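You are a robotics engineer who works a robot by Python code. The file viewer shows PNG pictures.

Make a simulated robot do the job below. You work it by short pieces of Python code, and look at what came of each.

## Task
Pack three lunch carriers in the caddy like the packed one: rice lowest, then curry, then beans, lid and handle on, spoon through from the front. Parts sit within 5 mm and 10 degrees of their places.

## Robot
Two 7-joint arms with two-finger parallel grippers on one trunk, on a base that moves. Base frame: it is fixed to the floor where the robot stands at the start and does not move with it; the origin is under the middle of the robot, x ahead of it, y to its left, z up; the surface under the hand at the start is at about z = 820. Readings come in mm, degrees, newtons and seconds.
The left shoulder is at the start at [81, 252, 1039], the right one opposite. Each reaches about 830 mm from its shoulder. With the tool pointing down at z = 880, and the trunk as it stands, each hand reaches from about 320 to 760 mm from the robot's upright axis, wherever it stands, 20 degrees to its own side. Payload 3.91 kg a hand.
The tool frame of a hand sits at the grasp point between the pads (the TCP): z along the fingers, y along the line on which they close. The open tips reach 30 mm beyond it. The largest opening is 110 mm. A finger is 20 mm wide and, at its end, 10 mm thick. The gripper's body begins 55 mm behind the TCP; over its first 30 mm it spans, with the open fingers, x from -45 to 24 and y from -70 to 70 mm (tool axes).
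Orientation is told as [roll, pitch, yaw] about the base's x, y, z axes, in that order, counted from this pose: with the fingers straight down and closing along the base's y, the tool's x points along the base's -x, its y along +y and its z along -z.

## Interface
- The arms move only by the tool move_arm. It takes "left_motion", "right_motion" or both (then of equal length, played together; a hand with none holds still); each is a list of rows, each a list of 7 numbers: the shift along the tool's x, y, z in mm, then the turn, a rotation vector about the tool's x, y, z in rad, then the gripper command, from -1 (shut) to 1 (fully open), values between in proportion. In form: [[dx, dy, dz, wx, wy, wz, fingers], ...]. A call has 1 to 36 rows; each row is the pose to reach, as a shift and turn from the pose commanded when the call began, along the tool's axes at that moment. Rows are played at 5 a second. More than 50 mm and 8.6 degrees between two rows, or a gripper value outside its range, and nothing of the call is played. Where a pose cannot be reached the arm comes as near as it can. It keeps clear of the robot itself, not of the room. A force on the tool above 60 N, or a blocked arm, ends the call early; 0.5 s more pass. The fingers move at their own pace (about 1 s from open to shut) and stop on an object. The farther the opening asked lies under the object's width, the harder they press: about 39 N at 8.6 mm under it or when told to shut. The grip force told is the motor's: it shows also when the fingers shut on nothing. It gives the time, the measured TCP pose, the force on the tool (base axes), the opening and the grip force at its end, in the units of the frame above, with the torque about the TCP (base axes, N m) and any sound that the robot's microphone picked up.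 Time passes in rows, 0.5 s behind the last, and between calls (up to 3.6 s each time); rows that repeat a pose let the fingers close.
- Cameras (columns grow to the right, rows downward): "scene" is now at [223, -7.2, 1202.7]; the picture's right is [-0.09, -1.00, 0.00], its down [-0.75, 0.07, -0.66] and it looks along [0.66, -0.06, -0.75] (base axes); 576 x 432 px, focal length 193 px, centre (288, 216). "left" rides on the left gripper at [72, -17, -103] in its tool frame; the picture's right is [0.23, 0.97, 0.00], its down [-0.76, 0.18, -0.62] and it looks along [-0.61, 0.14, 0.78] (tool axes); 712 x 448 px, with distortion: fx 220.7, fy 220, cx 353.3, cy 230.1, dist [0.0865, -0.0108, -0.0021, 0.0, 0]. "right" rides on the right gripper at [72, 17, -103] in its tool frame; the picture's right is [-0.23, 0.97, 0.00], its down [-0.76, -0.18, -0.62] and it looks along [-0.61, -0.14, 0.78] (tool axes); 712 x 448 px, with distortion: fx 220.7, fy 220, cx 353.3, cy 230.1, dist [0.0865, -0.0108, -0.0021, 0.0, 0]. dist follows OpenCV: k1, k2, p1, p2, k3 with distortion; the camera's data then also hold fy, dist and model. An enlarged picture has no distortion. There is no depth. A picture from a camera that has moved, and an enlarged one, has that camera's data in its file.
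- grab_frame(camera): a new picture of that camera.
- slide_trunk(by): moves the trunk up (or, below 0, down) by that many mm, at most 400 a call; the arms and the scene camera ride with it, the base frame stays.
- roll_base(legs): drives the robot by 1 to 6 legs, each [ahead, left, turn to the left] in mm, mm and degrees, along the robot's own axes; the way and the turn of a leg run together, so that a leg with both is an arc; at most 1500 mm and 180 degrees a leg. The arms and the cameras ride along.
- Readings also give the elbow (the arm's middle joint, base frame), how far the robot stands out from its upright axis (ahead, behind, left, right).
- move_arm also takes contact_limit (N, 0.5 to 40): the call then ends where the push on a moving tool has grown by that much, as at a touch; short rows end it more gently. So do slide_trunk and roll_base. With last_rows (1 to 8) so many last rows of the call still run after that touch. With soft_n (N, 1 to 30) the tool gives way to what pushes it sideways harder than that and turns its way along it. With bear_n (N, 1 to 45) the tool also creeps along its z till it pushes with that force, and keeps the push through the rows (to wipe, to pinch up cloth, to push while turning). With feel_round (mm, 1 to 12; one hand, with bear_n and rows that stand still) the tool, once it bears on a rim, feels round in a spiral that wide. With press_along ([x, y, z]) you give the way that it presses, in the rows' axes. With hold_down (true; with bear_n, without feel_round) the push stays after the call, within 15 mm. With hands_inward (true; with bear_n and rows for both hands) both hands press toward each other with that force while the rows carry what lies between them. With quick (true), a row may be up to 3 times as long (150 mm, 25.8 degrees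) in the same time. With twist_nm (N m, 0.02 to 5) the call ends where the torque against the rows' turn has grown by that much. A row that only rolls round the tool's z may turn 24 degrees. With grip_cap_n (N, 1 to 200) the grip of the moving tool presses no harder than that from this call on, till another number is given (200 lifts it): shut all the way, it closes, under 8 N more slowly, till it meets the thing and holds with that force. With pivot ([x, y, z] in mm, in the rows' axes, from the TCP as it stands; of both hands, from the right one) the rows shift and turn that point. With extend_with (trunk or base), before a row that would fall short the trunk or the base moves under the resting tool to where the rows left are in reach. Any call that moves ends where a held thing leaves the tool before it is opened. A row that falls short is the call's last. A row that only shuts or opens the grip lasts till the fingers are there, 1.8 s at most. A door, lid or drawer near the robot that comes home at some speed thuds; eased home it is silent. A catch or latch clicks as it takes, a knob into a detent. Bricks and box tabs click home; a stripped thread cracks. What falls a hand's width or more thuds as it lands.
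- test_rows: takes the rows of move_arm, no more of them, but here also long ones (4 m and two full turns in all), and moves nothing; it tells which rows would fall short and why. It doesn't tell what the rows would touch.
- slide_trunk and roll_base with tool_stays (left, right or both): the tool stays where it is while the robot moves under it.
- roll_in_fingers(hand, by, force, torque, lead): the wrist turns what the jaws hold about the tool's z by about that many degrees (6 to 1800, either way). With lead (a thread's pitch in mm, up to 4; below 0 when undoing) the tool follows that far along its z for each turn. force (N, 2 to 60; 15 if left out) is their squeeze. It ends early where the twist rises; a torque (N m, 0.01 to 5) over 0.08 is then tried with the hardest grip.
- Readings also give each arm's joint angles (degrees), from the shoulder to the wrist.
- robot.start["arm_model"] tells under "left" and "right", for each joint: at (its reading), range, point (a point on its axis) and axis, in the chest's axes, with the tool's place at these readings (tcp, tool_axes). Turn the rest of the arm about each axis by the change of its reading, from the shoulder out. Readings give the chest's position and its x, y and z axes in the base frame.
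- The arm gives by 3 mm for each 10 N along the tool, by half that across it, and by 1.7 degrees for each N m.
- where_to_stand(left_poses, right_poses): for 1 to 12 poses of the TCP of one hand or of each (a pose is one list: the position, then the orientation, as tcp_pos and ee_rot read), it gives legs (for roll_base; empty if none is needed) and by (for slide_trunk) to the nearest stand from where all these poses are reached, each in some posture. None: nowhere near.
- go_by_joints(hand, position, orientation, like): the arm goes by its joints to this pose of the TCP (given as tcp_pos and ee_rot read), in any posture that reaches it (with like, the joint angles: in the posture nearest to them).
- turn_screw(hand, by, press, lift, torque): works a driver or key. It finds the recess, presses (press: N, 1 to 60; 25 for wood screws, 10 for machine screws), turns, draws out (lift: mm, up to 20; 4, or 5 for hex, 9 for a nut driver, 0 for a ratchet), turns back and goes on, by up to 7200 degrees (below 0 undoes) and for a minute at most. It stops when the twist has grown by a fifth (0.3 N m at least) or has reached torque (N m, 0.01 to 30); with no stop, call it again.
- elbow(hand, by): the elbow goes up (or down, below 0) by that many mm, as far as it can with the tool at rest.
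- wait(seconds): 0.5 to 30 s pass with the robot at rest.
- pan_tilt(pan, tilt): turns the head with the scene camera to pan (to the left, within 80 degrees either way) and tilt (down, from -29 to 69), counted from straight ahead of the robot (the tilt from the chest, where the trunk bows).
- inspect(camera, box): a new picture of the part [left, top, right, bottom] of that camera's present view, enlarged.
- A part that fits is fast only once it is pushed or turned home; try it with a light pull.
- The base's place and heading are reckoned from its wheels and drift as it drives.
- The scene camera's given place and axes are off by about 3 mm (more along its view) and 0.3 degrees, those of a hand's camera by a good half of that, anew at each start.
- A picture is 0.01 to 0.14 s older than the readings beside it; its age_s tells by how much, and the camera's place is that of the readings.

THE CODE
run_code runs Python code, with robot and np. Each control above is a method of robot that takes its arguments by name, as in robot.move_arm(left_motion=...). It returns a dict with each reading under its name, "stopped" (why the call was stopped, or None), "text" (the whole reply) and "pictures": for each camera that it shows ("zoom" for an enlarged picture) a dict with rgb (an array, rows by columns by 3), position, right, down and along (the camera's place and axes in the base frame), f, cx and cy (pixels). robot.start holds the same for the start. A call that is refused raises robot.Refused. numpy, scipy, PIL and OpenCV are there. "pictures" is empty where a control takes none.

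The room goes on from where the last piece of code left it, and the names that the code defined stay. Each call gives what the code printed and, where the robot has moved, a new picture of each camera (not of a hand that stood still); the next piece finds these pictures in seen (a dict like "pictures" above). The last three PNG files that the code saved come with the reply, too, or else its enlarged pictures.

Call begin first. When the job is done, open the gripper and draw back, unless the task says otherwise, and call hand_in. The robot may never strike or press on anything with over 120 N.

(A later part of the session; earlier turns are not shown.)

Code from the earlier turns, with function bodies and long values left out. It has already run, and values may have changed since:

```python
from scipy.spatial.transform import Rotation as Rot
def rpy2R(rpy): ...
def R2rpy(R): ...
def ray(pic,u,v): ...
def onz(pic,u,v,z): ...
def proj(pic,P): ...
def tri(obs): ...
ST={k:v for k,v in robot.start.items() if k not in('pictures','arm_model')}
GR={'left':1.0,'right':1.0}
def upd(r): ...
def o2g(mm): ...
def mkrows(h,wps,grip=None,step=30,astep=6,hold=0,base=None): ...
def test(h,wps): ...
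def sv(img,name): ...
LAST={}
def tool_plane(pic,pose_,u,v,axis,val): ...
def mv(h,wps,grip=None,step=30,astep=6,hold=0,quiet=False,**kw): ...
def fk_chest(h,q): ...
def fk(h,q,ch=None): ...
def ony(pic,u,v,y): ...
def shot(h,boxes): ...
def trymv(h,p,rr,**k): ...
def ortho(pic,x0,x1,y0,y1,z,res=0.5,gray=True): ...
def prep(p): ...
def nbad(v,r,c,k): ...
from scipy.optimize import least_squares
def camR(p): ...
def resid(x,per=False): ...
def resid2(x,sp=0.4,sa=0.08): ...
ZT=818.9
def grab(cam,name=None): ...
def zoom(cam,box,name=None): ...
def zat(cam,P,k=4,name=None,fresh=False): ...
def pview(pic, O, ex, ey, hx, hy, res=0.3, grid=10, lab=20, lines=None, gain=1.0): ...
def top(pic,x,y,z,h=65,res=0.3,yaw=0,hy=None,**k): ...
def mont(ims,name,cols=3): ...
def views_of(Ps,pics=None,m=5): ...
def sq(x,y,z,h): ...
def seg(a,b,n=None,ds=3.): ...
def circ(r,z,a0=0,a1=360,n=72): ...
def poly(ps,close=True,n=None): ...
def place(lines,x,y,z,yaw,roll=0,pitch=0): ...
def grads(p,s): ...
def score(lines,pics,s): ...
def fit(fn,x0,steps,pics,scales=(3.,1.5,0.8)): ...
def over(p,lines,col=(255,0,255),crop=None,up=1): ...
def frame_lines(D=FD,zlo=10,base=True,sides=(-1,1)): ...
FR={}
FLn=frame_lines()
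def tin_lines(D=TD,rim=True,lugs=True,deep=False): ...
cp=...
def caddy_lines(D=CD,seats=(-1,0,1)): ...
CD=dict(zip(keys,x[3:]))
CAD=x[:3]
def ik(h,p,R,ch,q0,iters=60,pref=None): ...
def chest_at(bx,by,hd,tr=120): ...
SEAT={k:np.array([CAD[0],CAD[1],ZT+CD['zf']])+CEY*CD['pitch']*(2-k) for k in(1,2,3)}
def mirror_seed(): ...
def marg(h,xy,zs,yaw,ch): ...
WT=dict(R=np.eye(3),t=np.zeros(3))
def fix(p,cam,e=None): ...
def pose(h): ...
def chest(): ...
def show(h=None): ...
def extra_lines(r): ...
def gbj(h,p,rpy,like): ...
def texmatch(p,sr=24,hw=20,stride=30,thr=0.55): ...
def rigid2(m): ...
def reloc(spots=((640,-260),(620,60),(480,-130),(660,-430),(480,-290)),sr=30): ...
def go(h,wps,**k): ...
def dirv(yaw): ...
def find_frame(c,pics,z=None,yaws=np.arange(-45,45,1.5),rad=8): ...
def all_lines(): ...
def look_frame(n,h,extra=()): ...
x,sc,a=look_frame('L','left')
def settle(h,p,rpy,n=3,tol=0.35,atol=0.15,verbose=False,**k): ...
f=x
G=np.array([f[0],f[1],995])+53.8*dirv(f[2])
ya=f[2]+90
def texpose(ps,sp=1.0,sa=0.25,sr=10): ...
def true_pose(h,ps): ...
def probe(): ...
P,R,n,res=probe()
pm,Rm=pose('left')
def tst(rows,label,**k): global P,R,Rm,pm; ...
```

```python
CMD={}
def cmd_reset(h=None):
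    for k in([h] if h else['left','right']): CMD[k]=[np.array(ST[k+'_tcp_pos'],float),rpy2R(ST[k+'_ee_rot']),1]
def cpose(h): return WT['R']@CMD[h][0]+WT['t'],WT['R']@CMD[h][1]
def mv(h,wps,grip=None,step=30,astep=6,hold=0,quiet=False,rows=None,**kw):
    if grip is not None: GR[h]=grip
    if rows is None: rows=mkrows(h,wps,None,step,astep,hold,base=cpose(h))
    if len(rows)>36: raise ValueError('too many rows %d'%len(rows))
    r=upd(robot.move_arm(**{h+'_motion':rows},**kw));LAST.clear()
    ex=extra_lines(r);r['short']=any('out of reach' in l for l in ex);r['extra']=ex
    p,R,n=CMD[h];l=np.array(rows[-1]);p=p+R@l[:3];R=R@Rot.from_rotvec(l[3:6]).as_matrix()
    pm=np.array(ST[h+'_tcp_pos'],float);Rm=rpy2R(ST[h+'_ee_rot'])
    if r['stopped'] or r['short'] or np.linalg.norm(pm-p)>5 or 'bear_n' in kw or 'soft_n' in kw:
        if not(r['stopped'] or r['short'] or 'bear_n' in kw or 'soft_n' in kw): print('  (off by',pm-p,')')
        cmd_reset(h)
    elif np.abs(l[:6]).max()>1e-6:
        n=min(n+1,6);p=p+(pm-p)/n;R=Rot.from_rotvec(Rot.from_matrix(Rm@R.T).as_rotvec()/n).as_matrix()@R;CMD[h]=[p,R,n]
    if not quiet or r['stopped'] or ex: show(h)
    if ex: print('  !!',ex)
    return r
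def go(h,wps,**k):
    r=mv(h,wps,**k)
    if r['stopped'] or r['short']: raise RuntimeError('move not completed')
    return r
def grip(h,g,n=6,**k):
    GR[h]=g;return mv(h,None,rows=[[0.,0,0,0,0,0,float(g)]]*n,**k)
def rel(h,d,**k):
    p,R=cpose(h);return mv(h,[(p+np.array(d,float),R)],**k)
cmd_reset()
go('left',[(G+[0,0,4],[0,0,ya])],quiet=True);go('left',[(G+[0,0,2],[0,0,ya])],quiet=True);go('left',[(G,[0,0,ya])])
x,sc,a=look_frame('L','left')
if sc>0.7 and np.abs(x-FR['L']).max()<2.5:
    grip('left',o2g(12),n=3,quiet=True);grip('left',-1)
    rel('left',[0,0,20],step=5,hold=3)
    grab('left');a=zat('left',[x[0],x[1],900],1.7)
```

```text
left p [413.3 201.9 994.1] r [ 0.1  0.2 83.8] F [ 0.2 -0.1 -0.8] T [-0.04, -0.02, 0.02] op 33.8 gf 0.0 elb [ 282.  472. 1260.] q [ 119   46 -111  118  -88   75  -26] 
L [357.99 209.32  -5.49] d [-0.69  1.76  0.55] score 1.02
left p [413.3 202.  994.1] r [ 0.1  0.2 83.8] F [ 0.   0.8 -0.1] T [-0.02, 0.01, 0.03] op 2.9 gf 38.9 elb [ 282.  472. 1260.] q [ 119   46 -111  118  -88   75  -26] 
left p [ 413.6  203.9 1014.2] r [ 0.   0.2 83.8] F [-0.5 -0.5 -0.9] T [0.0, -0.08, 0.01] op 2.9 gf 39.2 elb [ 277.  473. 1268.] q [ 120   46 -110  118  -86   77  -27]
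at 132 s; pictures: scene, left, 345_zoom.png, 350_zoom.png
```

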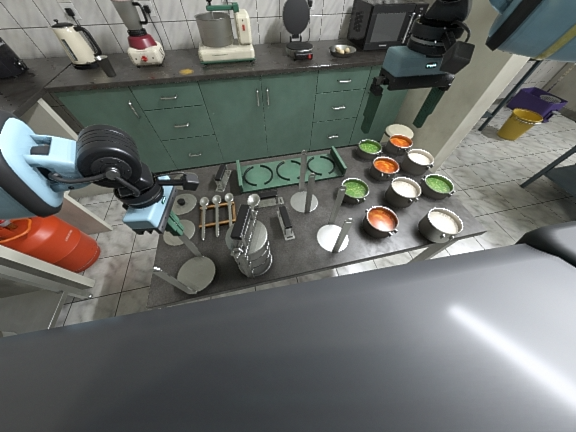

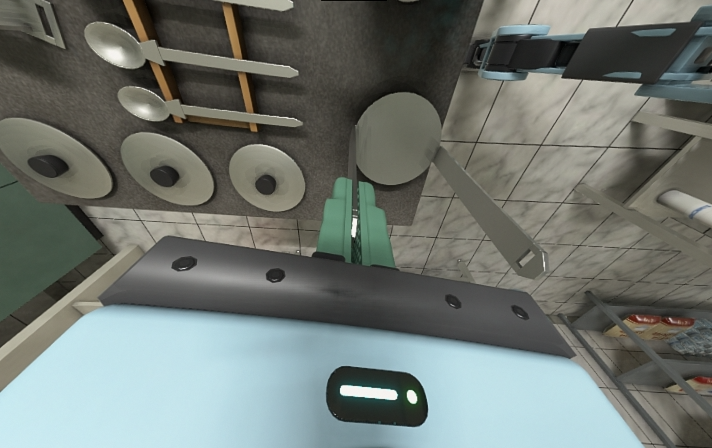

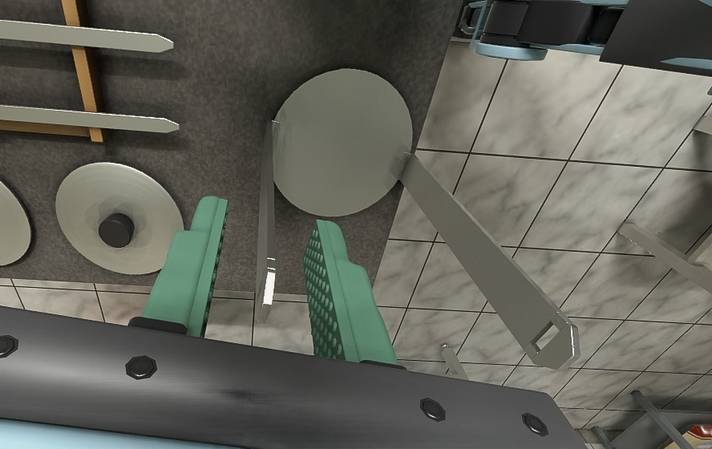

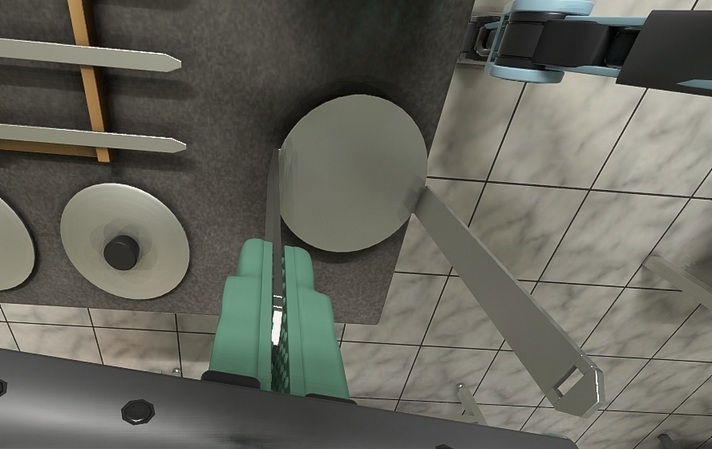

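```python
HELD={}
def pl6(lines,v): return place(lines,v[0],v[1],v[2],v[3],v[4],v[5])
def v2T(v): return np.array(v[:3],float),Rot.from_euler('xyz',[v[4],v[5],v[3]],degrees=True).as_matrix()
def T2v(p,R):
    e=Rot.from_matrix(R).as_euler('xyz',degrees=True);return np.r_[p,e[2],e[0],e[1]]
def hold_set(h,v):
    p,R=pose(h);po,Ro=v2T(v);HELD[h]=(R.T@(po-p),R.T@Ro);print('in hand',HELD[h][0],'obj tilt',v[4:])
def held_v(h,pz=None):
    p,R=pz or pose(h);return T2v(p+R@HELD[h][0],R@HELD[h][1])
def tool_for(h,p,yaw,roll=0,pitch=0):
    Ro=Rot.from_euler('xyz',[roll,pitch,yaw],degrees=True).as_matrix();R=Ro@HELD[h][1].T
    return np.array(p,float)-R@HELD[h][0],R
v,sc=fit(lambda v:pl6(FLn,v),[x[0],x[1],ZT+20,x[2],0,0],[1,1,1,.7,.3,.3],[a],(2.5,1.5,.8));print(v,sc)
hold_set('left',v);a1=over(a,pl6(FLn,v))
p,R=cpose('left')
go('left',[([p[0],p[1],1100],R),([470,250,1110],R)],step=20)
f=FR['R'];G=np.array([f[0],f[1],995])-53.8*dirv(f[2]);ya=f[2]+90
go('right',[(G+[0,0,110],[0,0,ya]),(G+[0,0,65],[0,0,ya])],grip=o2g(34))
x,sc,a=look_frame('R','right')
mont([a1,over(a,place(FLn,x[0],x[1],ZT,x[2]))],'a.png')
```

```text
[360.   209.72 838.38  -6.21  -0.21  -0.32] 1.1115783513050572
in hand [ -0.58  53.93 175.82] obj tilt [-0.21 -0.32]
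left p [ 469.3  249.1 1108.7] r [ 0.   0.2 83.8] F [ 0.1 -0.3 -2. ] T [0.0, -0.1, -0.01] op 2.9 gf 39.1 elb [ 265.  483. 1300.] q [ 129   48 -105  104  -76   88  -43] 
right p [ 362.  -206.8 1060.7] r [-0.2  0.5 78. ] F [-0.2 -0.5  0. ] T [0.0, 0.04, 0.0] op 34.3 gf 0.1 elb [ 258. -495. 1264.] q [118  52 -98 129  97 -87  -2] 
R [ 414.17 -215.75  -11.31] d [0.55 1.69 0.39] score 1.12
at 138 s; pictures: scene, right, left, a.png
```

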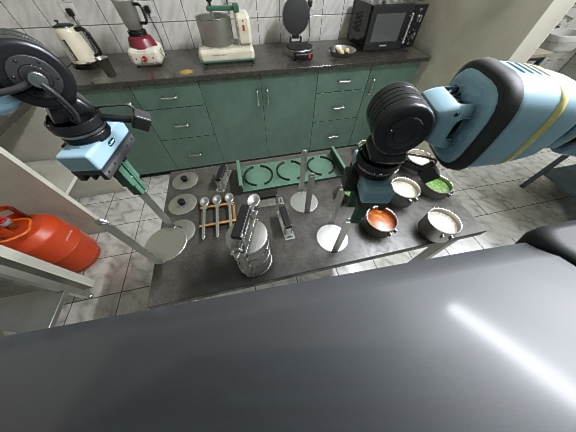

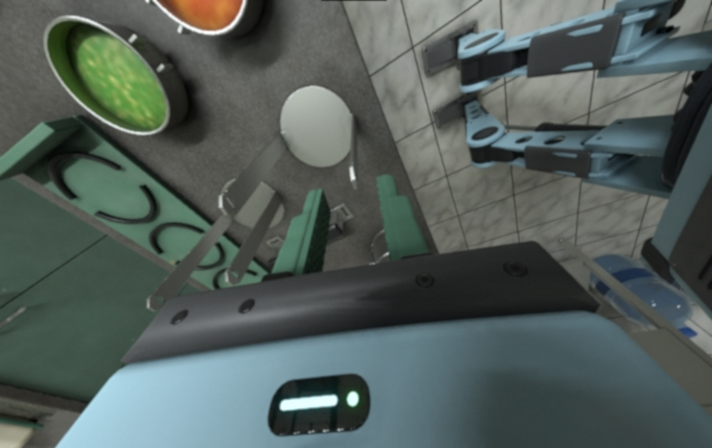

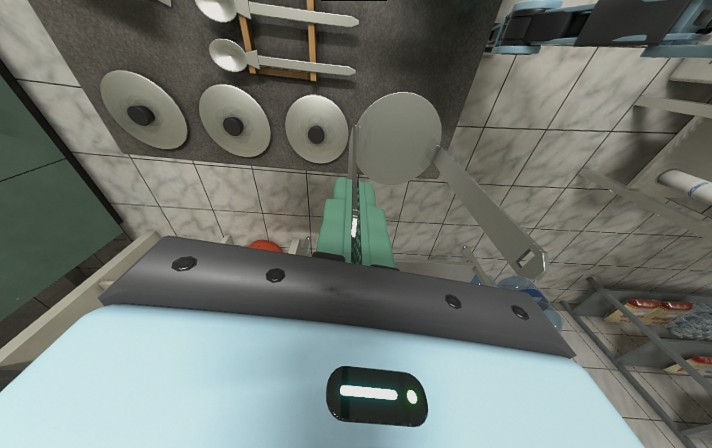

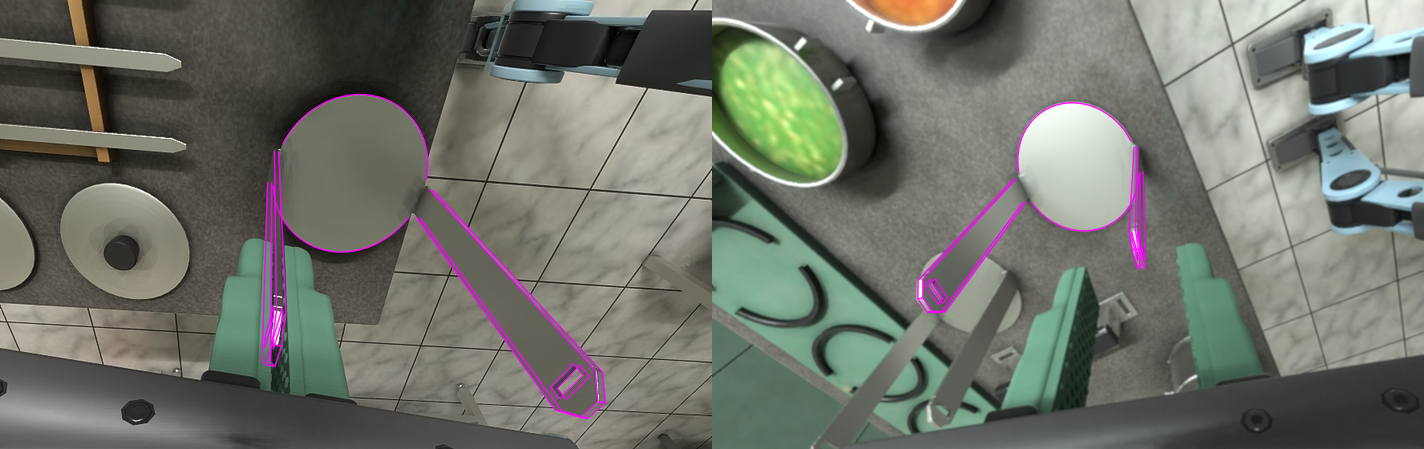

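```python
def pick_frame(h,n,side,ya):
    f=FR[n];G=np.array([f[0],f[1],995])+side*53.8*dirv(f[2])
    go(h,[(G,[0,0,ya])],step=10,contact_limit=4)
    x,sc,a=look_frame(n,h)
    if not(sc>0.7 and np.abs(x-f[:3]).max()<2.8): sv(over(a,place(FLn,x[0],x[1],ZT,x[2])),'a.png');raise RuntimeError('frame not as expected')
    grip(h,o2g(12),n=3,quiet=True);grip(h,-1)
    rel(h,[0,0,20],step=5,hold=3)
    grab(h);a=zat(h,[x[0],x[1],920],1.6)
    v,sc=fit(lambda v:pl6(FLn,v),[x[0],x[1],ZT+20,x[2],0,0],[1,1,1,.7,.3,.3],[a],(2.5,1.5,.8));print(v,sc)
    hold_set(h,v);sv(over(a,pl6(FLn,v)),'a.png')
pick_frame('right','R',-1,ya)
p,R=cpose('right')
go('right',[([p[0],p[1],1105],R),([430,-290,1110],R)],step=20)
print(ST['stands out'])
```

```text
right p [ 361.5 -206.4  994.3] r [-0.1  0.1 78.2] F [-0.4  0.1 -0.2] T [0.01, 0.0, 0.01] op 34.3 gf 0.1 elb [ 262. -494. 1236.] q [ 111   52 -103  128   86  -81   -1] 
R [ 414.07 -217.36  -11.74] d [ 0.45  0.07 -0.04] score 1.01
right p [ 361.5 -206.2  994.2] r [-0.   0.1 78.2] F [-1.   0.3  0.4] T [0.01, 0.06, -0.03] op 2.7 gf 39.4 elb [ 262. -494. 1236.] q [ 111   51 -103  128   87  -81   -1] 
right p [ 362.2 -205.5 1014.7] r [-0.   0.1 78.2] F [ 0.3  0.5 -1.5] T [-0.01, 0.05, 0.02] op 2.7 gf 38.9 elb [ 263. -495. 1243.] q [ 113   52 -101  129   90  -83   -1] 
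[ 413.08 -216.06  839.56  -10.58   -0.12    0.82] 1.0456085154008221
in hand [ -0.34 -51.94 175.14] obj tilt [-0.12  0.82]
right p [ 428.6 -289.5 1110.4] r [-0.   0.1 78.2] F [-0.2 -0.1 -1.6] T [0.0, 0.09, 0.0] op 2.7 gf 39.3 elb [ 226. -519. 1274.] q [121  58 -95 113 100 -95 -24] 
[528.0, 280.0, 554.0, 589.0]
at 148 s; pictures: scene, right, a.png
```

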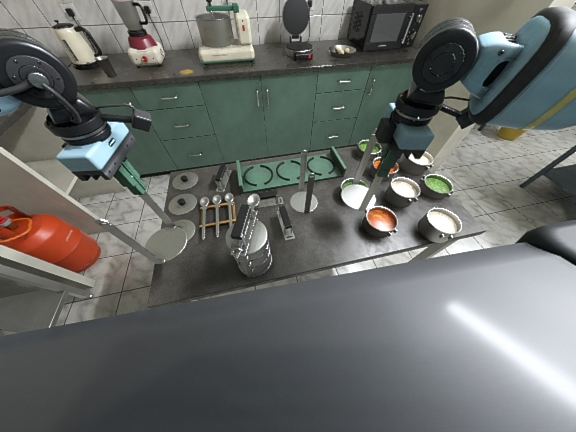

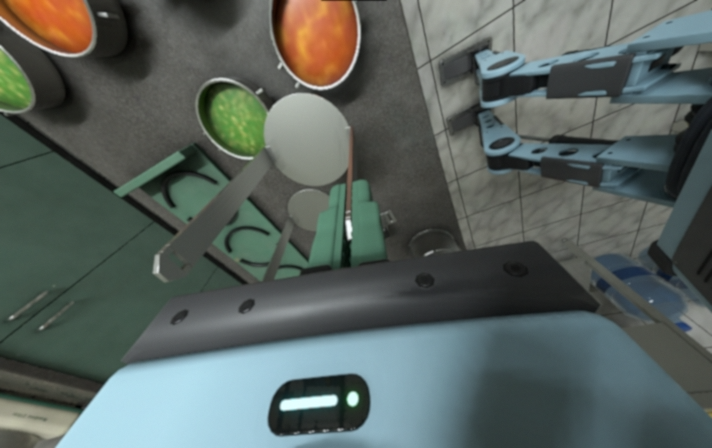

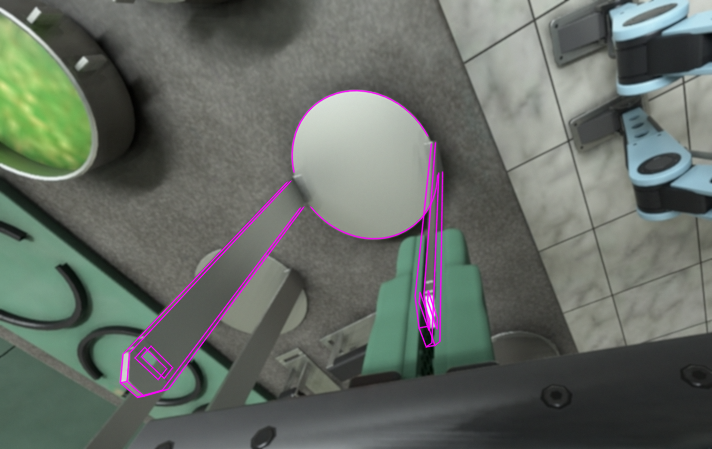

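```python
def base():
    b=ST['robot x, y, heading'];return (WT['R']@[b[0],b[1],0]+WT['t'])[:2],b[2]+np.degrees(np.arctan2(WT['R'][1,0],WT['R'][0,0]))
def roll_to(x,y,hd=0,loc=True,**k):
    b,h0=base();d=np.array([x,y])-b;c,s=np.cos(np.radians(h0)),np.sin(np.radians(h0))
    r=upd(robot.roll_base(legs=[[float(c*d[0]+s*d[1]),float(-s*d[0]+c*d[1]),float(hd-h0)]],**k));LAST.clear();cmd_reset()
    print('rolled',ST['robot x, y, heading'],r['stopped'],extra_lines(r),'chest',ST['chest position'])
    if loc: reloc()
    show();return r
roll_to(160,-135,0,loc=False)
upd(robot.pan_tilt(pan=0,tilt=52))
reloc(spots=((640,-260),(620,60),(480,-130),(520,40),(520,-290)))
```

```text
rolled [161.0, -135.5, 0.1] None [] chest [180.4, -136.4, 1226.6]
left p [ 633.9  116.1 1108.4] r [ 0.   0.2 84.1] F [-0.6  0.1 -0.6] T [0.01, -0.07, 0.02] op 2.9 gf 39.0 elb [ 427.  348. 1304.] q [ 128   48 -106  104  -76   88  -43] 
right p [ 595.6 -423.2 1110.5] r [-0.   0.1 78.5] F [-0.2 -0.3 -1.4] T [0.0, 0.06, -0.01] op 2.7 gf 39.6 elb [ 396. -655. 1271.] q [121  58 -95 113 100 -95 -24] 
reloc n [23, 4, 39, 5, 47] shift [-0.19  0.05] rot 0.03 res 0.05 base [ 161.1 -136. ] 0.13
at 151 s; pictures: scene, right, left, 372_zoom.png, 373_zoom.png, 374_zoom.png
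```

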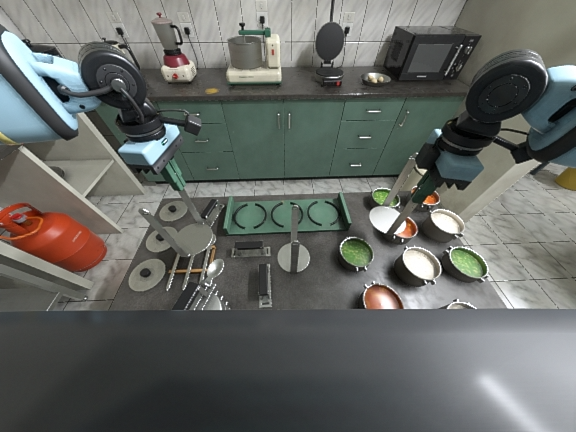

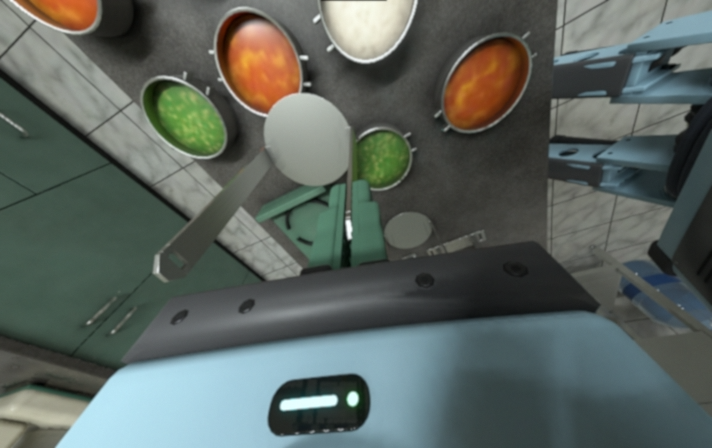

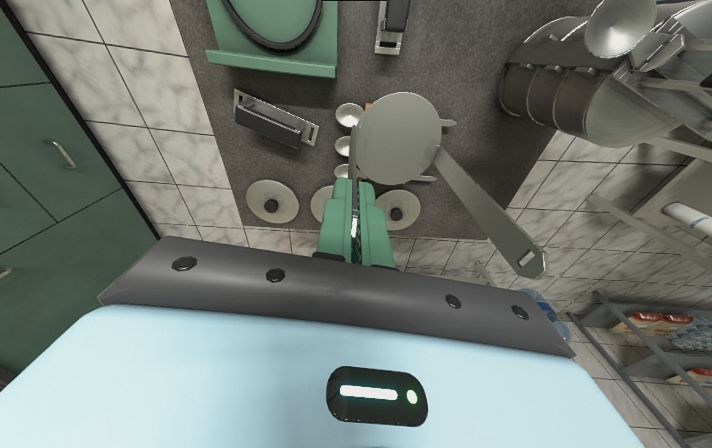

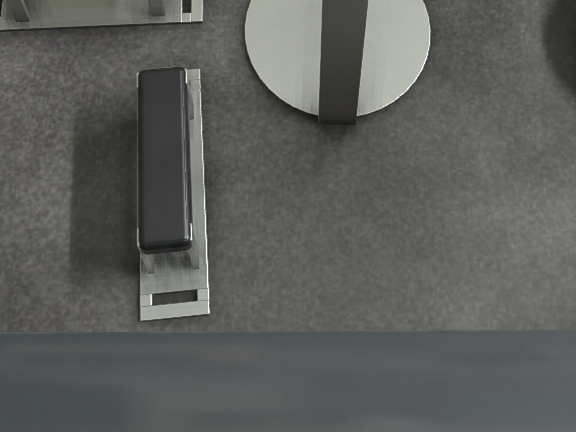

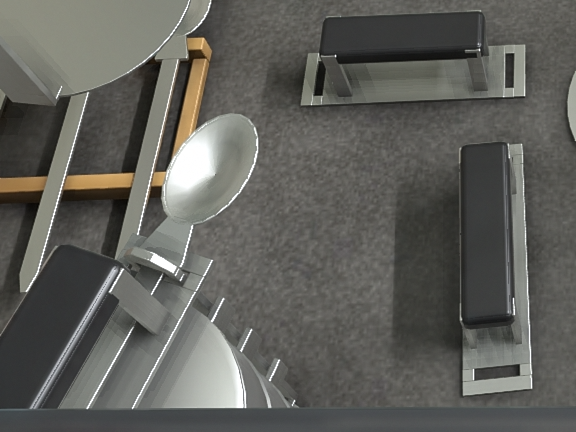

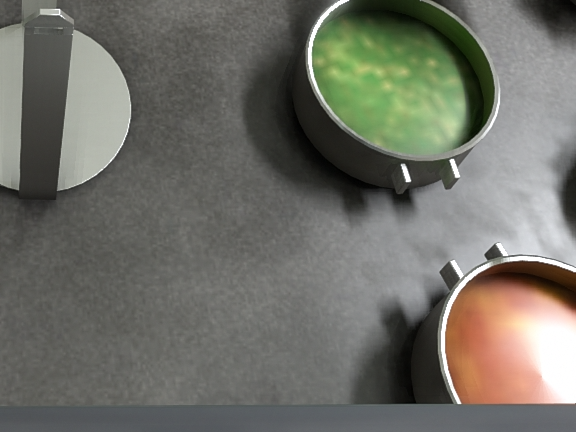

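```python
grab('scene');cp2=[zat('scene',SEAT[k],6) for k in(1,2,3)]
keys=list(CD)
x,sc=fit(lambda v:place(caddy_lines(dict(zip(keys,v[3:]))),v[0],v[1],ZT,v[2]),list(CAD)+[CD[k] for k in keys],[1,1,.2,1,1,1,1,1,1,1,1],cp2+cp[2:],(1.5,.8))
print(x[:3],dict(zip(keys,np.round(x[3:],1).tolist())),sc)
CD=dict(zip(keys,x[3:]));CAD=x[:3]
cy=np.radians(CAD[2]);CEX=np.array([np.cos(cy),np.sin(cy),0]);CEY=np.array([-np.sin(cy),np.cos(cy),0])
SEAT={k:np.array([CAD[0],CAD[1],ZT+CD['zf']])+CEY*CD['pitch']*(2-k) for k in(1,2,3)};print(SEAT)
mont([top(cp2[k],*SEAT[k+1][:2],SEAT[1][2]+dz,h=85,hy=75,res=0.35,yaw=CAD[2]) for dz in(0,8.5) for k in(0,1,2)],'a.png')
w=[tool_for('left',SEAT[1]+[0,0,100],CAD[2]),tool_for('left',SEAT[1]+[0,0,25],CAD[2]),tool_for('left',SEAT[1]+[0,0,-3],CAD[2])]
print(test('left',w))
```

```text
[ 747.3  -136.93    3.11] {'pitch': 135.3, 'zf': 13.3, 'zr': 22.0, 'ri': 54.2, 'rt': 55.2, 'ro': 59.9, 'gap': 13.6, 'hx': 75.0} 0.967031128539904
{1: array([739.96,  -1.83, 832.24]), 2: array([ 747.3 , -136.93,  832.24]), 3: array([ 754.65, -272.03,  832.24])}
every row is in reach
at 151 s; pictures: scene, a.png
```

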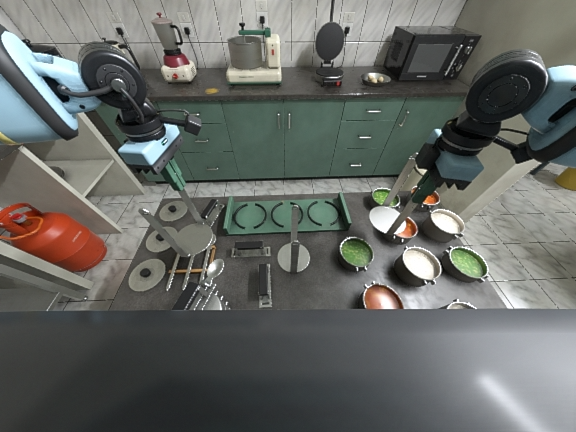

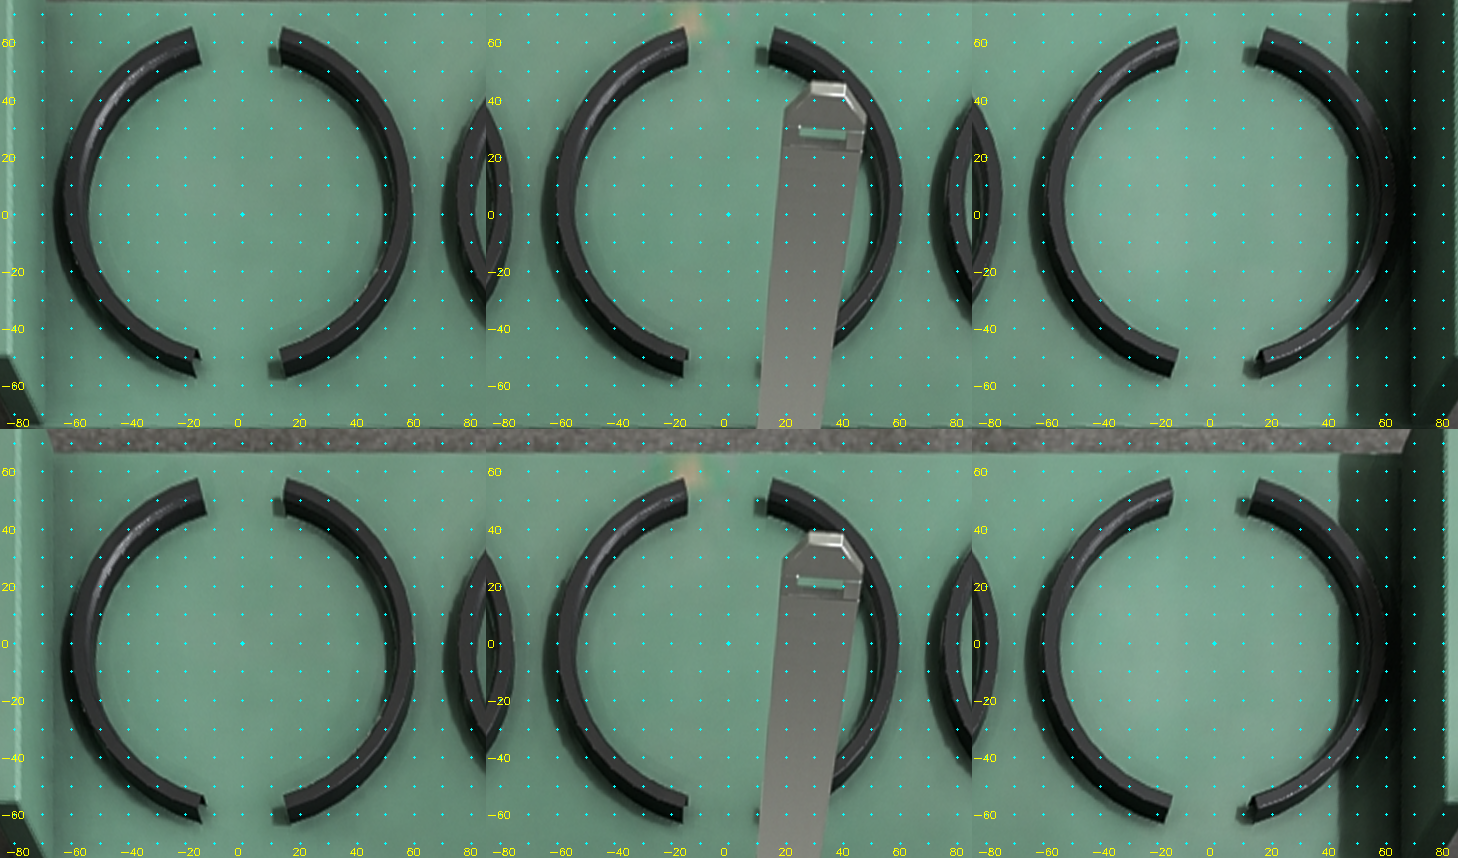

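```python
def hover_frame(h,k,dz=15,yawadd=0):
    go(h,[tool_for(h,SEAT[k]+[0,0,100],CAD[2]+yawadd)],step=25,quiet=True)
    go(h,[tool_for(h,SEAT[k]+[0,0,dz+10],CAD[2]+yawadd)],step=15,quiet=True,contact_limit=3)
    go(h,[tool_for(h,SEAT[k]+[0,0,dz],CAD[2]+yawadd)],step=3,contact_limit=3)
    return check_frame(h,k)
def check_frame(h,k):
    v0=held_v(h);grab('scene');grab(h)
    b=zat('scene',SEAT[k]+[0,0,20],5);a=zat(h,SEAT[k]+[0,0,10],3.2)
    v,sc=fit(lambda v:pl6(frame_lines(),v),v0,[1,1,.5,.5,0,0],[b],(2,1.2,.8))
    rl=caddy_lines(CD,seats=(0,))[:8]
    u,su=fit(lambda u:place(rl,u[0],u[1],ZT,CAD[2]),SEAT[k][:2],[1,1],[a],(2,1.2,.8))
    print('frame-seat by reading',v0[:3]-SEAT[k],v0[3:],'| scene',v[:3]-SEAT[k],v[3],'| ring seen from hand',u-SEAT[k][:2],'-> rel',v0[:2]-u,'cmd',held_v(h,cpose(h))[:3]-SEAT[k])
    mont([over(b,pl6(FLn,v)),over(a,pl6(FLn[:2],v0)+place(rl,u[0],u[1],ZT,CAD[2]))],'a.png')
hover_frame('left',1)
```

```text
left p [ 795.1    1.4 1023.7] r [ 0.2  0.1 93.1] F [ 0.6 -0.8 -1.5] T [0.03, -0.09, -0.03] op 2.9 gf 39.0 elb [ 530.  155. 1246.] q [ 112   11 -106   49  -76   83  -52] 
frame-seat by reading [ 0.71  0.54 15.83] [ 3.11 -0.11 -0.12] | scene [-1.53 -0.74 18.73] 3.3059621408501982 | ring seen from hand [-1.09 -0.21] -> rel [1.79 0.76] cmd [ 0.18  0.14 15.21]
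at 158 s; pictures: scene, left, a.png
```

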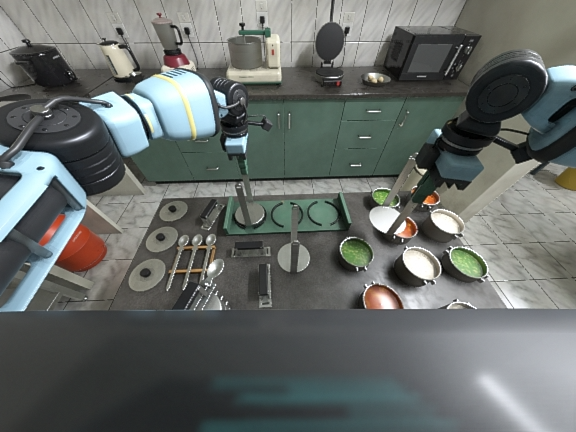

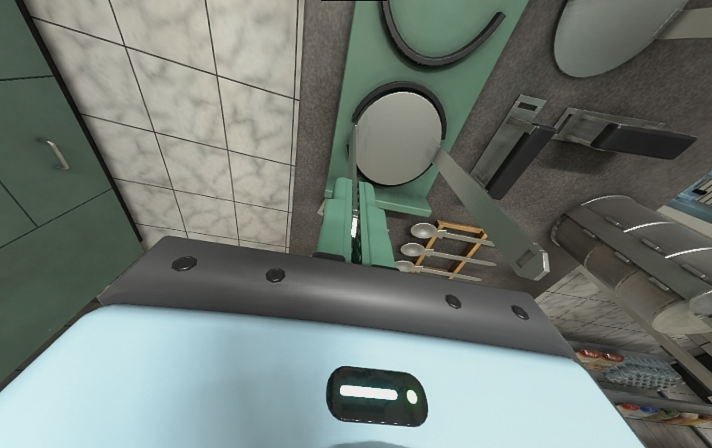

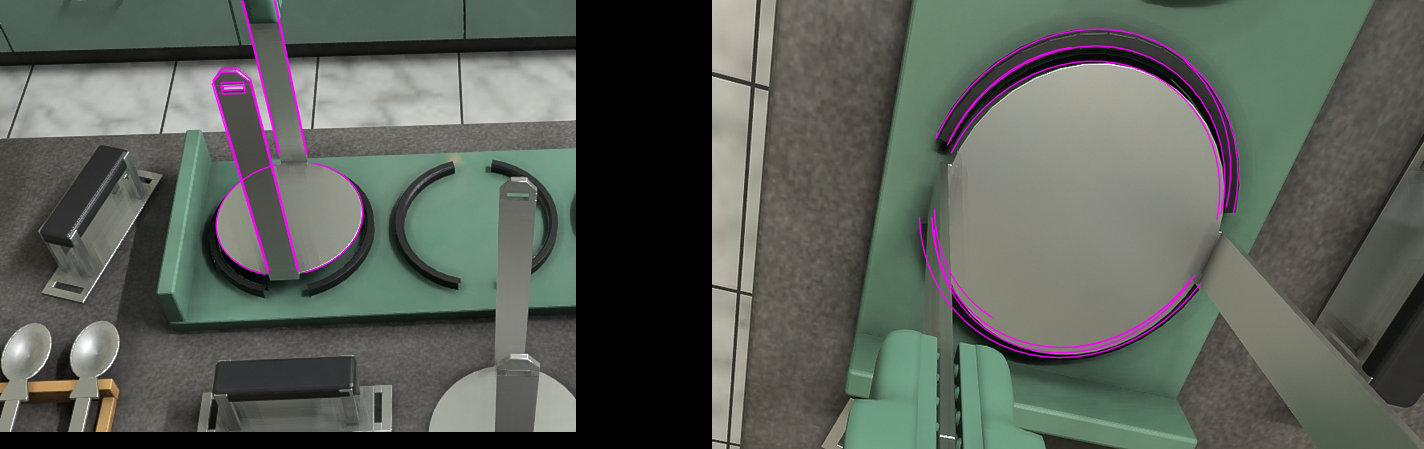

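```python
def lower(h,d,lim=3,step=1.0,**k):
    p,R=cpose(h);n=int(np.ceil(np.linalg.norm(d)/step));assert n<=36
    return mv(h,[(p+np.array(d,float),R)],step=step,contact_limit=lim,**k)
go('left',[tool_for('left',SEAT[1]+[-0.8,-0.2,13],CAD[2])],step=2,quiet=True)
r=lower('left',[0,0,-16],lim=3)
print('frame bottom over seat floor',held_v('left')[:3]-SEAT[1],held_v('left')[3:])
```

```text
left p [ 794.7    0.4 1007.5] r [ 0.4  0.  93.1] F [-0.3 -0.5  0.6] T [-0.04, -0.02, -0.01] op 2.9 gf 39.2 elb [ 532.  155. 1237.] q [ 110   11 -106   48  -76   82  -52] STOP:stopped in row 16 (left hand): the force on the tool changed by as much as was asked; the commanded pose now lies on the row's line, as far along as the tool got
  !! ["stopped in row 16 (left hand): the force on the tool changed by as much as was asked; the commanded pose now lies on the row's line, as far along as the tool got"]
frame bottom over seat floor [-0.32 -0.18 -0.18] [ 3.11 -0.01  0.08]
at 163 s; pictures: scene, left
```

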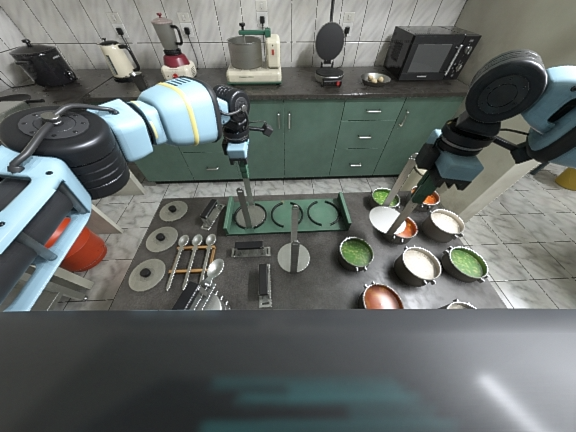

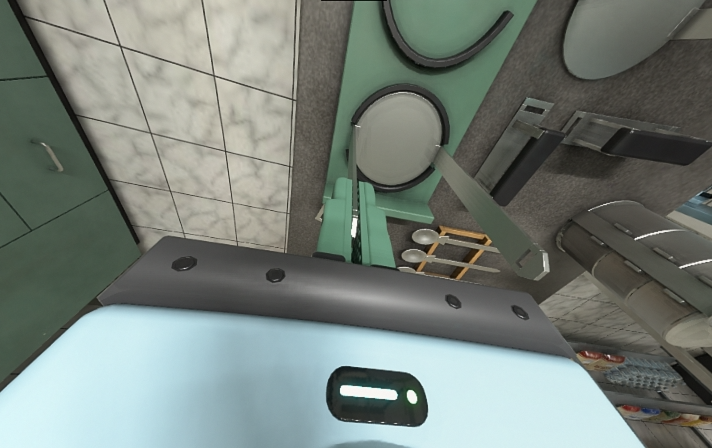

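```python
def release_up(h,op,dz=70,n=4):
    grip(h,o2g(op),n=n,quiet=True)
    p,R=cpose(h);go(h,[(p+[0,0,dz],R)],step=12,contact_limit=4)
FS={1:held_v('left')[:4]}
release_up('left',34,75)
p,R=cpose('left');go('left',[([700,120,1120],R)],step=30)
hover_frame('right',3)
```

```text
left p [ 792.7    0.2 1081.8] r [ 0.4  0.  93.1] F [0.2 0.5 0. ] T [0.02, 0.03, 0.02] op 33.8 gf 0.1 elb [ 524.  153. 1274.] q [ 117   11 -104   48  -74   88  -52] 
left p [ 700.6  120.5 1121.6] r [ 0.3  0.2 93.1] F [-0.4  0.   0.3] T [0.03, -0.05, 0.02] op 33.8 gf 0.1 elb [ 457.  308. 1304.] q [ 125   40 -105   85  -75   90  -44] 
right p [ 701.  -273.5 1021. ] r [-0.7 -0.3 91.7] F [ 0.3 -0.3 -0.6] T [-0.03, 0.1, -0.01] op 2.7 gf 39.0 elb [ 512. -518. 1237.] q [110  28 -97  86  93 -84 -34] 
frame-seat by reading [ 0.34  1.38 14.27] [2.95 0.26 0.11] | scene [-2.18  1.63 17.56] 1.9261752089178064 | ring seen from hand [0.87 0.66] -> rel [-0.53  0.73] cmd [ 0.08  0.35 14.82]
at 176 s; pictures: scene, right, left, a.png
```

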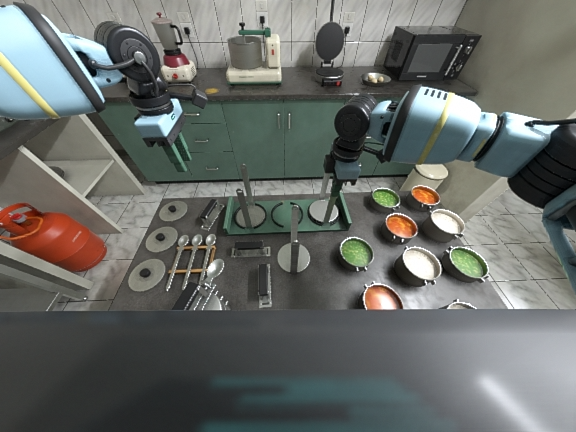

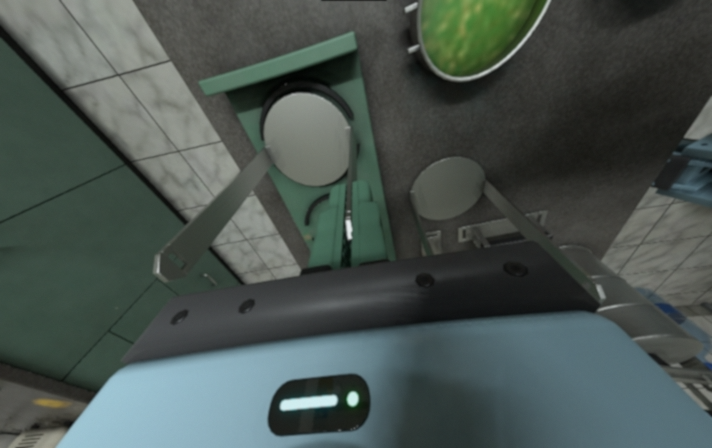

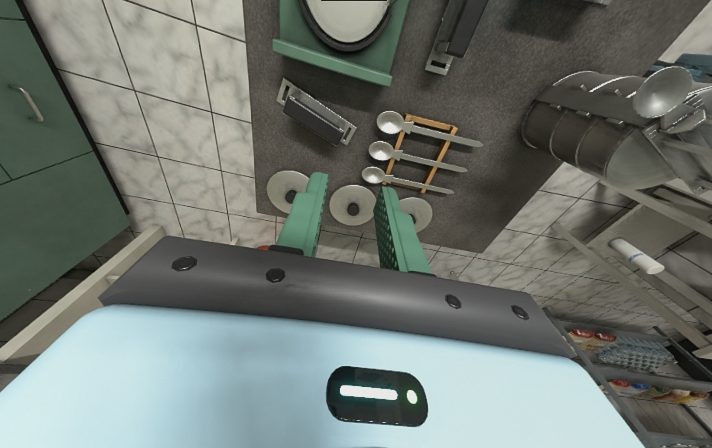

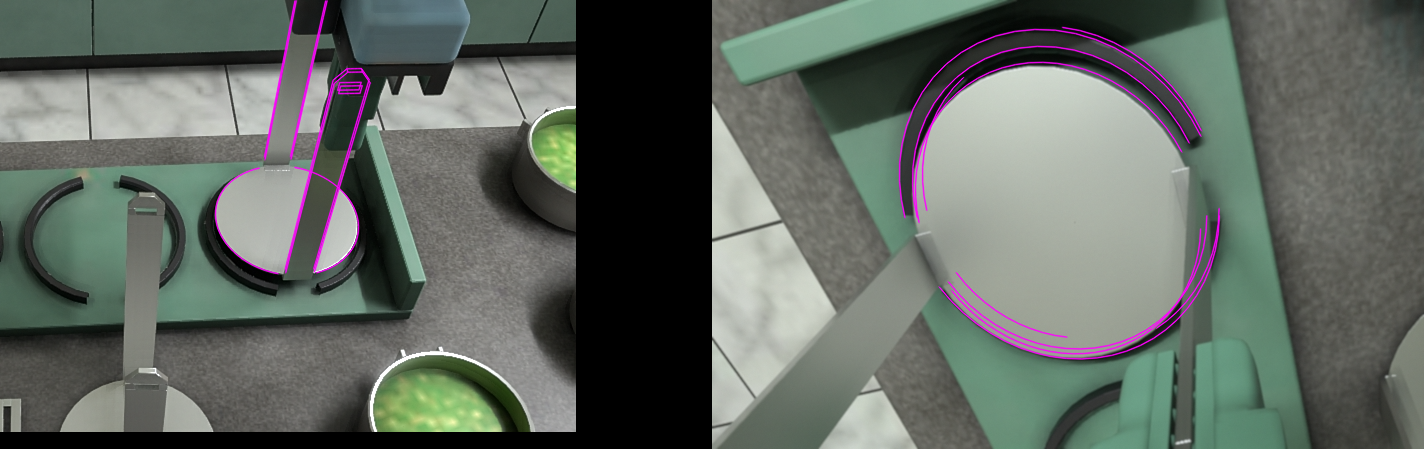

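```python
go('right',[tool_for('right',SEAT[3]+[0.3,0,13],CAD[2]+1.1)],step=2,quiet=True)
r=lower('right',[0,0,-16],lim=3)
v=held_v('right');print('frame bottom over seat floor',v[:3]-SEAT[3],v[3:])
if abs(v[2]-SEAT[3][2])<2.5:
    release_up('right',34,75)
    f=FR['M'];G=np.array([f[0],f[1],995])-53.8*dirv(f[2]);ya=f[2]+90
    print(test('right',[(G+[0,0,90],[0,0,ya]),(G,[0,0,ya])]))
    go('right',[(G+[0,0,90],[0,0,ya]),(G+[0,0,65],[0,0,ya])])
    x,sc,a=look_frame('M','right');sv(over(a,place(FLn,x[0],x[1],ZT,x[2])),'a.png')
```

```text
right p [ 699.2 -274.6 1008.6] r [-0.8 -0.5 92.9] F [-0.4 -0.9  0.2] T [0.04, 0.03, 0.01] op 2.7 gf 39.4 elb [ 509. -520. 1232.] q [108  28 -98  86  92 -83 -35] STOP:stopped in row 15 (right hand): the force on the tool changed by as much as was asked; the commanded pose now lies on the row's line, as far along as the tool got
  !! ["stopped in row 15 (right hand): the force on the tool changed by as much as was asked; the commanded pose now lies on the row's line, as far along as the tool got"]
frame bottom over seat floor [-1.26  2.04  1.97] [4.15 0.46 0.01]
right p [ 700.4 -276.1 1081.9] r [-0.8 -0.5 92.9] F [ 0.8 -0.2  0.6] T [0.01, -0.03, 0.02] op 34.1 gf 0.0 elb [ 507. -515. 1265.] q [114  28 -93  85  97 -90 -36] 
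every row is in reach
right p [ 529.5 -157.  1057.9] r [ 0.2  0.4 88.6] F [ 0.8 -0.1  0.5] T [0.03, 0.0, -0.02] op 34.1 gf 0.0 elb [ 523. -463. 1273.] q [115  18 -95 113  98 -85   6] 
M [ 582.47 -157.58   -0.8 ] d [0.25 0.76 0.62] score 1.15
at 186 s; pictures: scene, right, a.png
```

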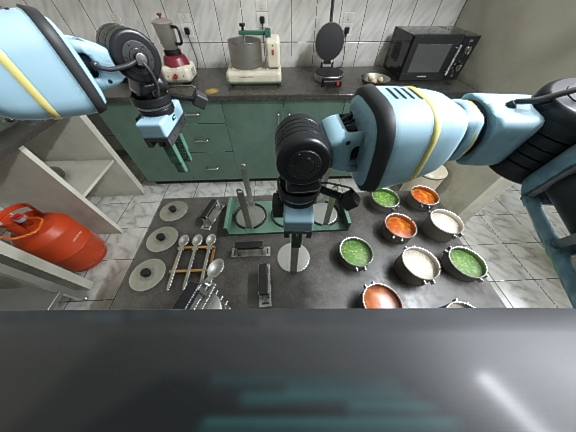

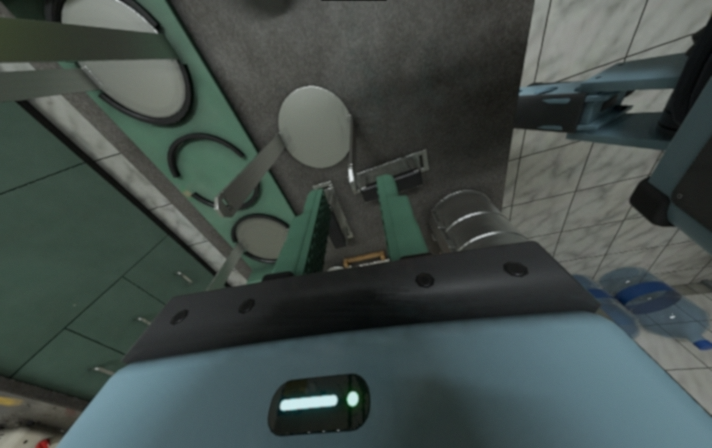

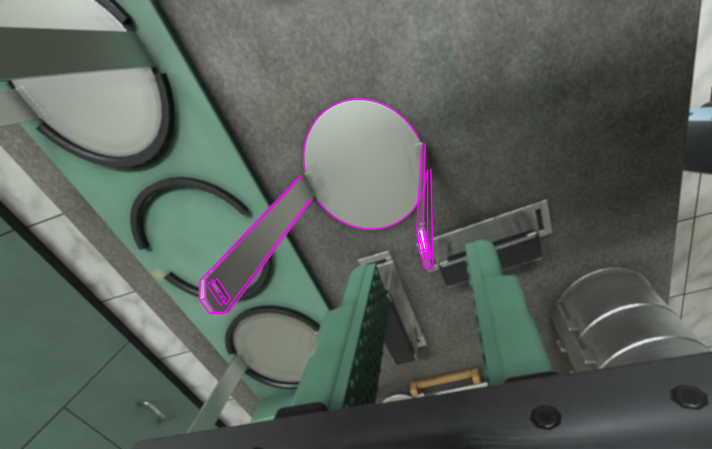

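```python
pick_frame('right','M',-1,ya)
p,R=cpose('right');go('right',[(p+[0,0,70],R)],step=20,quiet=True)
hover_frame('right',2)
```

```text
right p [ 526.7 -156.9  994.9] r [ 0.2  0.4 88.6] F [-0.4  0.2  0.5] T [-0.01, 0.02, -0.01] op 34.1 gf 0.2 elb [ 528. -462. 1236.] q [ 109   18 -100  113   89  -81    7] 
M [ 582.2  -157.24   -1.17] d [-0.02  1.1   0.26] score 1.04
right p [ 526.6 -156.8  995. ] r [ 0.1  0.4 88.8] F [-0.1  0.5 -0.3] T [-0.01, -0.02, 0.03] op 3.0 gf 38.7 elb [ 528. -462. 1236.] q [ 109   18 -100  113   89  -81    7] 
right p [ 528.8 -157.8 1014.4] r [-0.   0.4 88.6] F [ 0.   0.2 -1.7] T [0.0, 0.09, 0.03] op 3.0 gf 39.1 elb [ 525. -461. 1246.] q [111  18 -98 114  92 -83   7] 
[ 580.94 -155.67  838.05   -0.22   -0.2     0.78] 1.035945440860291
in hand [ -4.63 -52.06 176.32] obj tilt [-0.2   0.78]
right p [ 692.4 -143.5 1021.9] r [-0.8  0.4 91.8] F [-0.7 -0.4 -2.1] T [0.02, 0.11, -0.01] op 3.0 gf 39.0 elb [ 534. -408. 1237.] q [109   9 -97  74  94 -85 -26] 
frame-seat by reading [-0.52 -1.47 14.05] [ 2.99 -0.21 -0.02] | scene [-2.6  -3.28 18.76] 2.714865744126027 | ring seen from hand [ 4.91 -1.27] -> rel [-5.43 -0.2 ] cmd [-0.09 -0.24 14.84]
at 201 s; pictures: scene, right, a.png
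```

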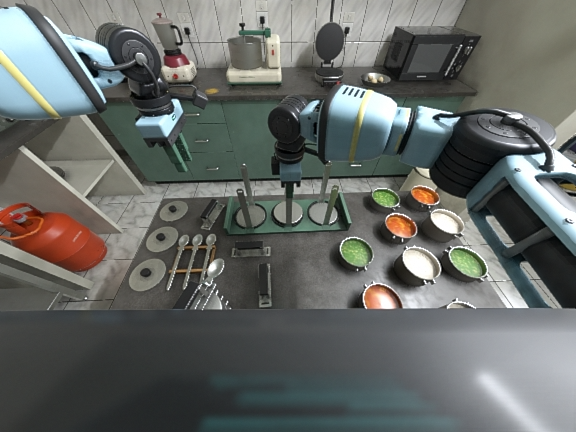

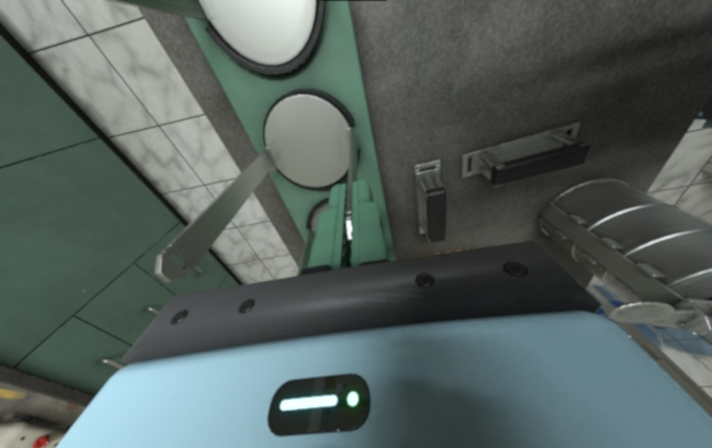

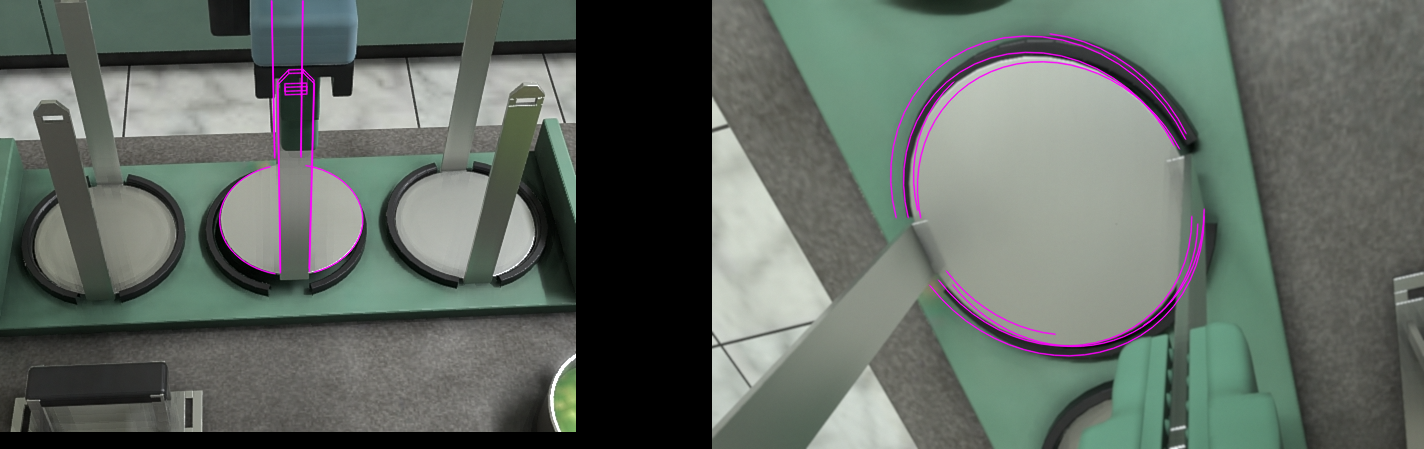

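```python
grab('scene');grab('right')
b=zat('scene',SEAT[2]+[0,0,20],5);a=zat('right',SEAT[2]+[0,0,90],1.7);a2=zat('right',SEAT[2]+[0,0,10],3.2)
v0=held_v('right')
v,sc=fit(lambda v:pl6(FLn,v),v0+[0,-1.5,0,0,0,0],[1,1,.5,.7,.3,.3],[a,b,a2],(2,1.2,.8));print(v[:3]-SEAT[2],v[3:],sc)
v1,sc=fit(lambda v:pl6(FLn,v),v0+[0,-1.5,0,0,0,0],[1,1,.5,.7,.3,.3],[a,a2],(2,1.2,.8));print(v1[:3]-SEAT[2],v1[3:],sc)
rl=place(caddy_lines(CD,seats=(0,))[:8],*SEAT[2][:2],ZT,CAD[2])
mont([over(a,pl6(FLn,v)),over(a2,pl6(FLn[:2],v)+rl)],'a.png')
```

```text
[ 0.58 -3.47 16.13] [ 2.88 -0.14 -0.02] 0.7706734445097164
[ 0.65 -3.65 16.83] [ 3.62  0.11 -0.09] 0.8164462534533372
at 201 s; pictures: a.png
```

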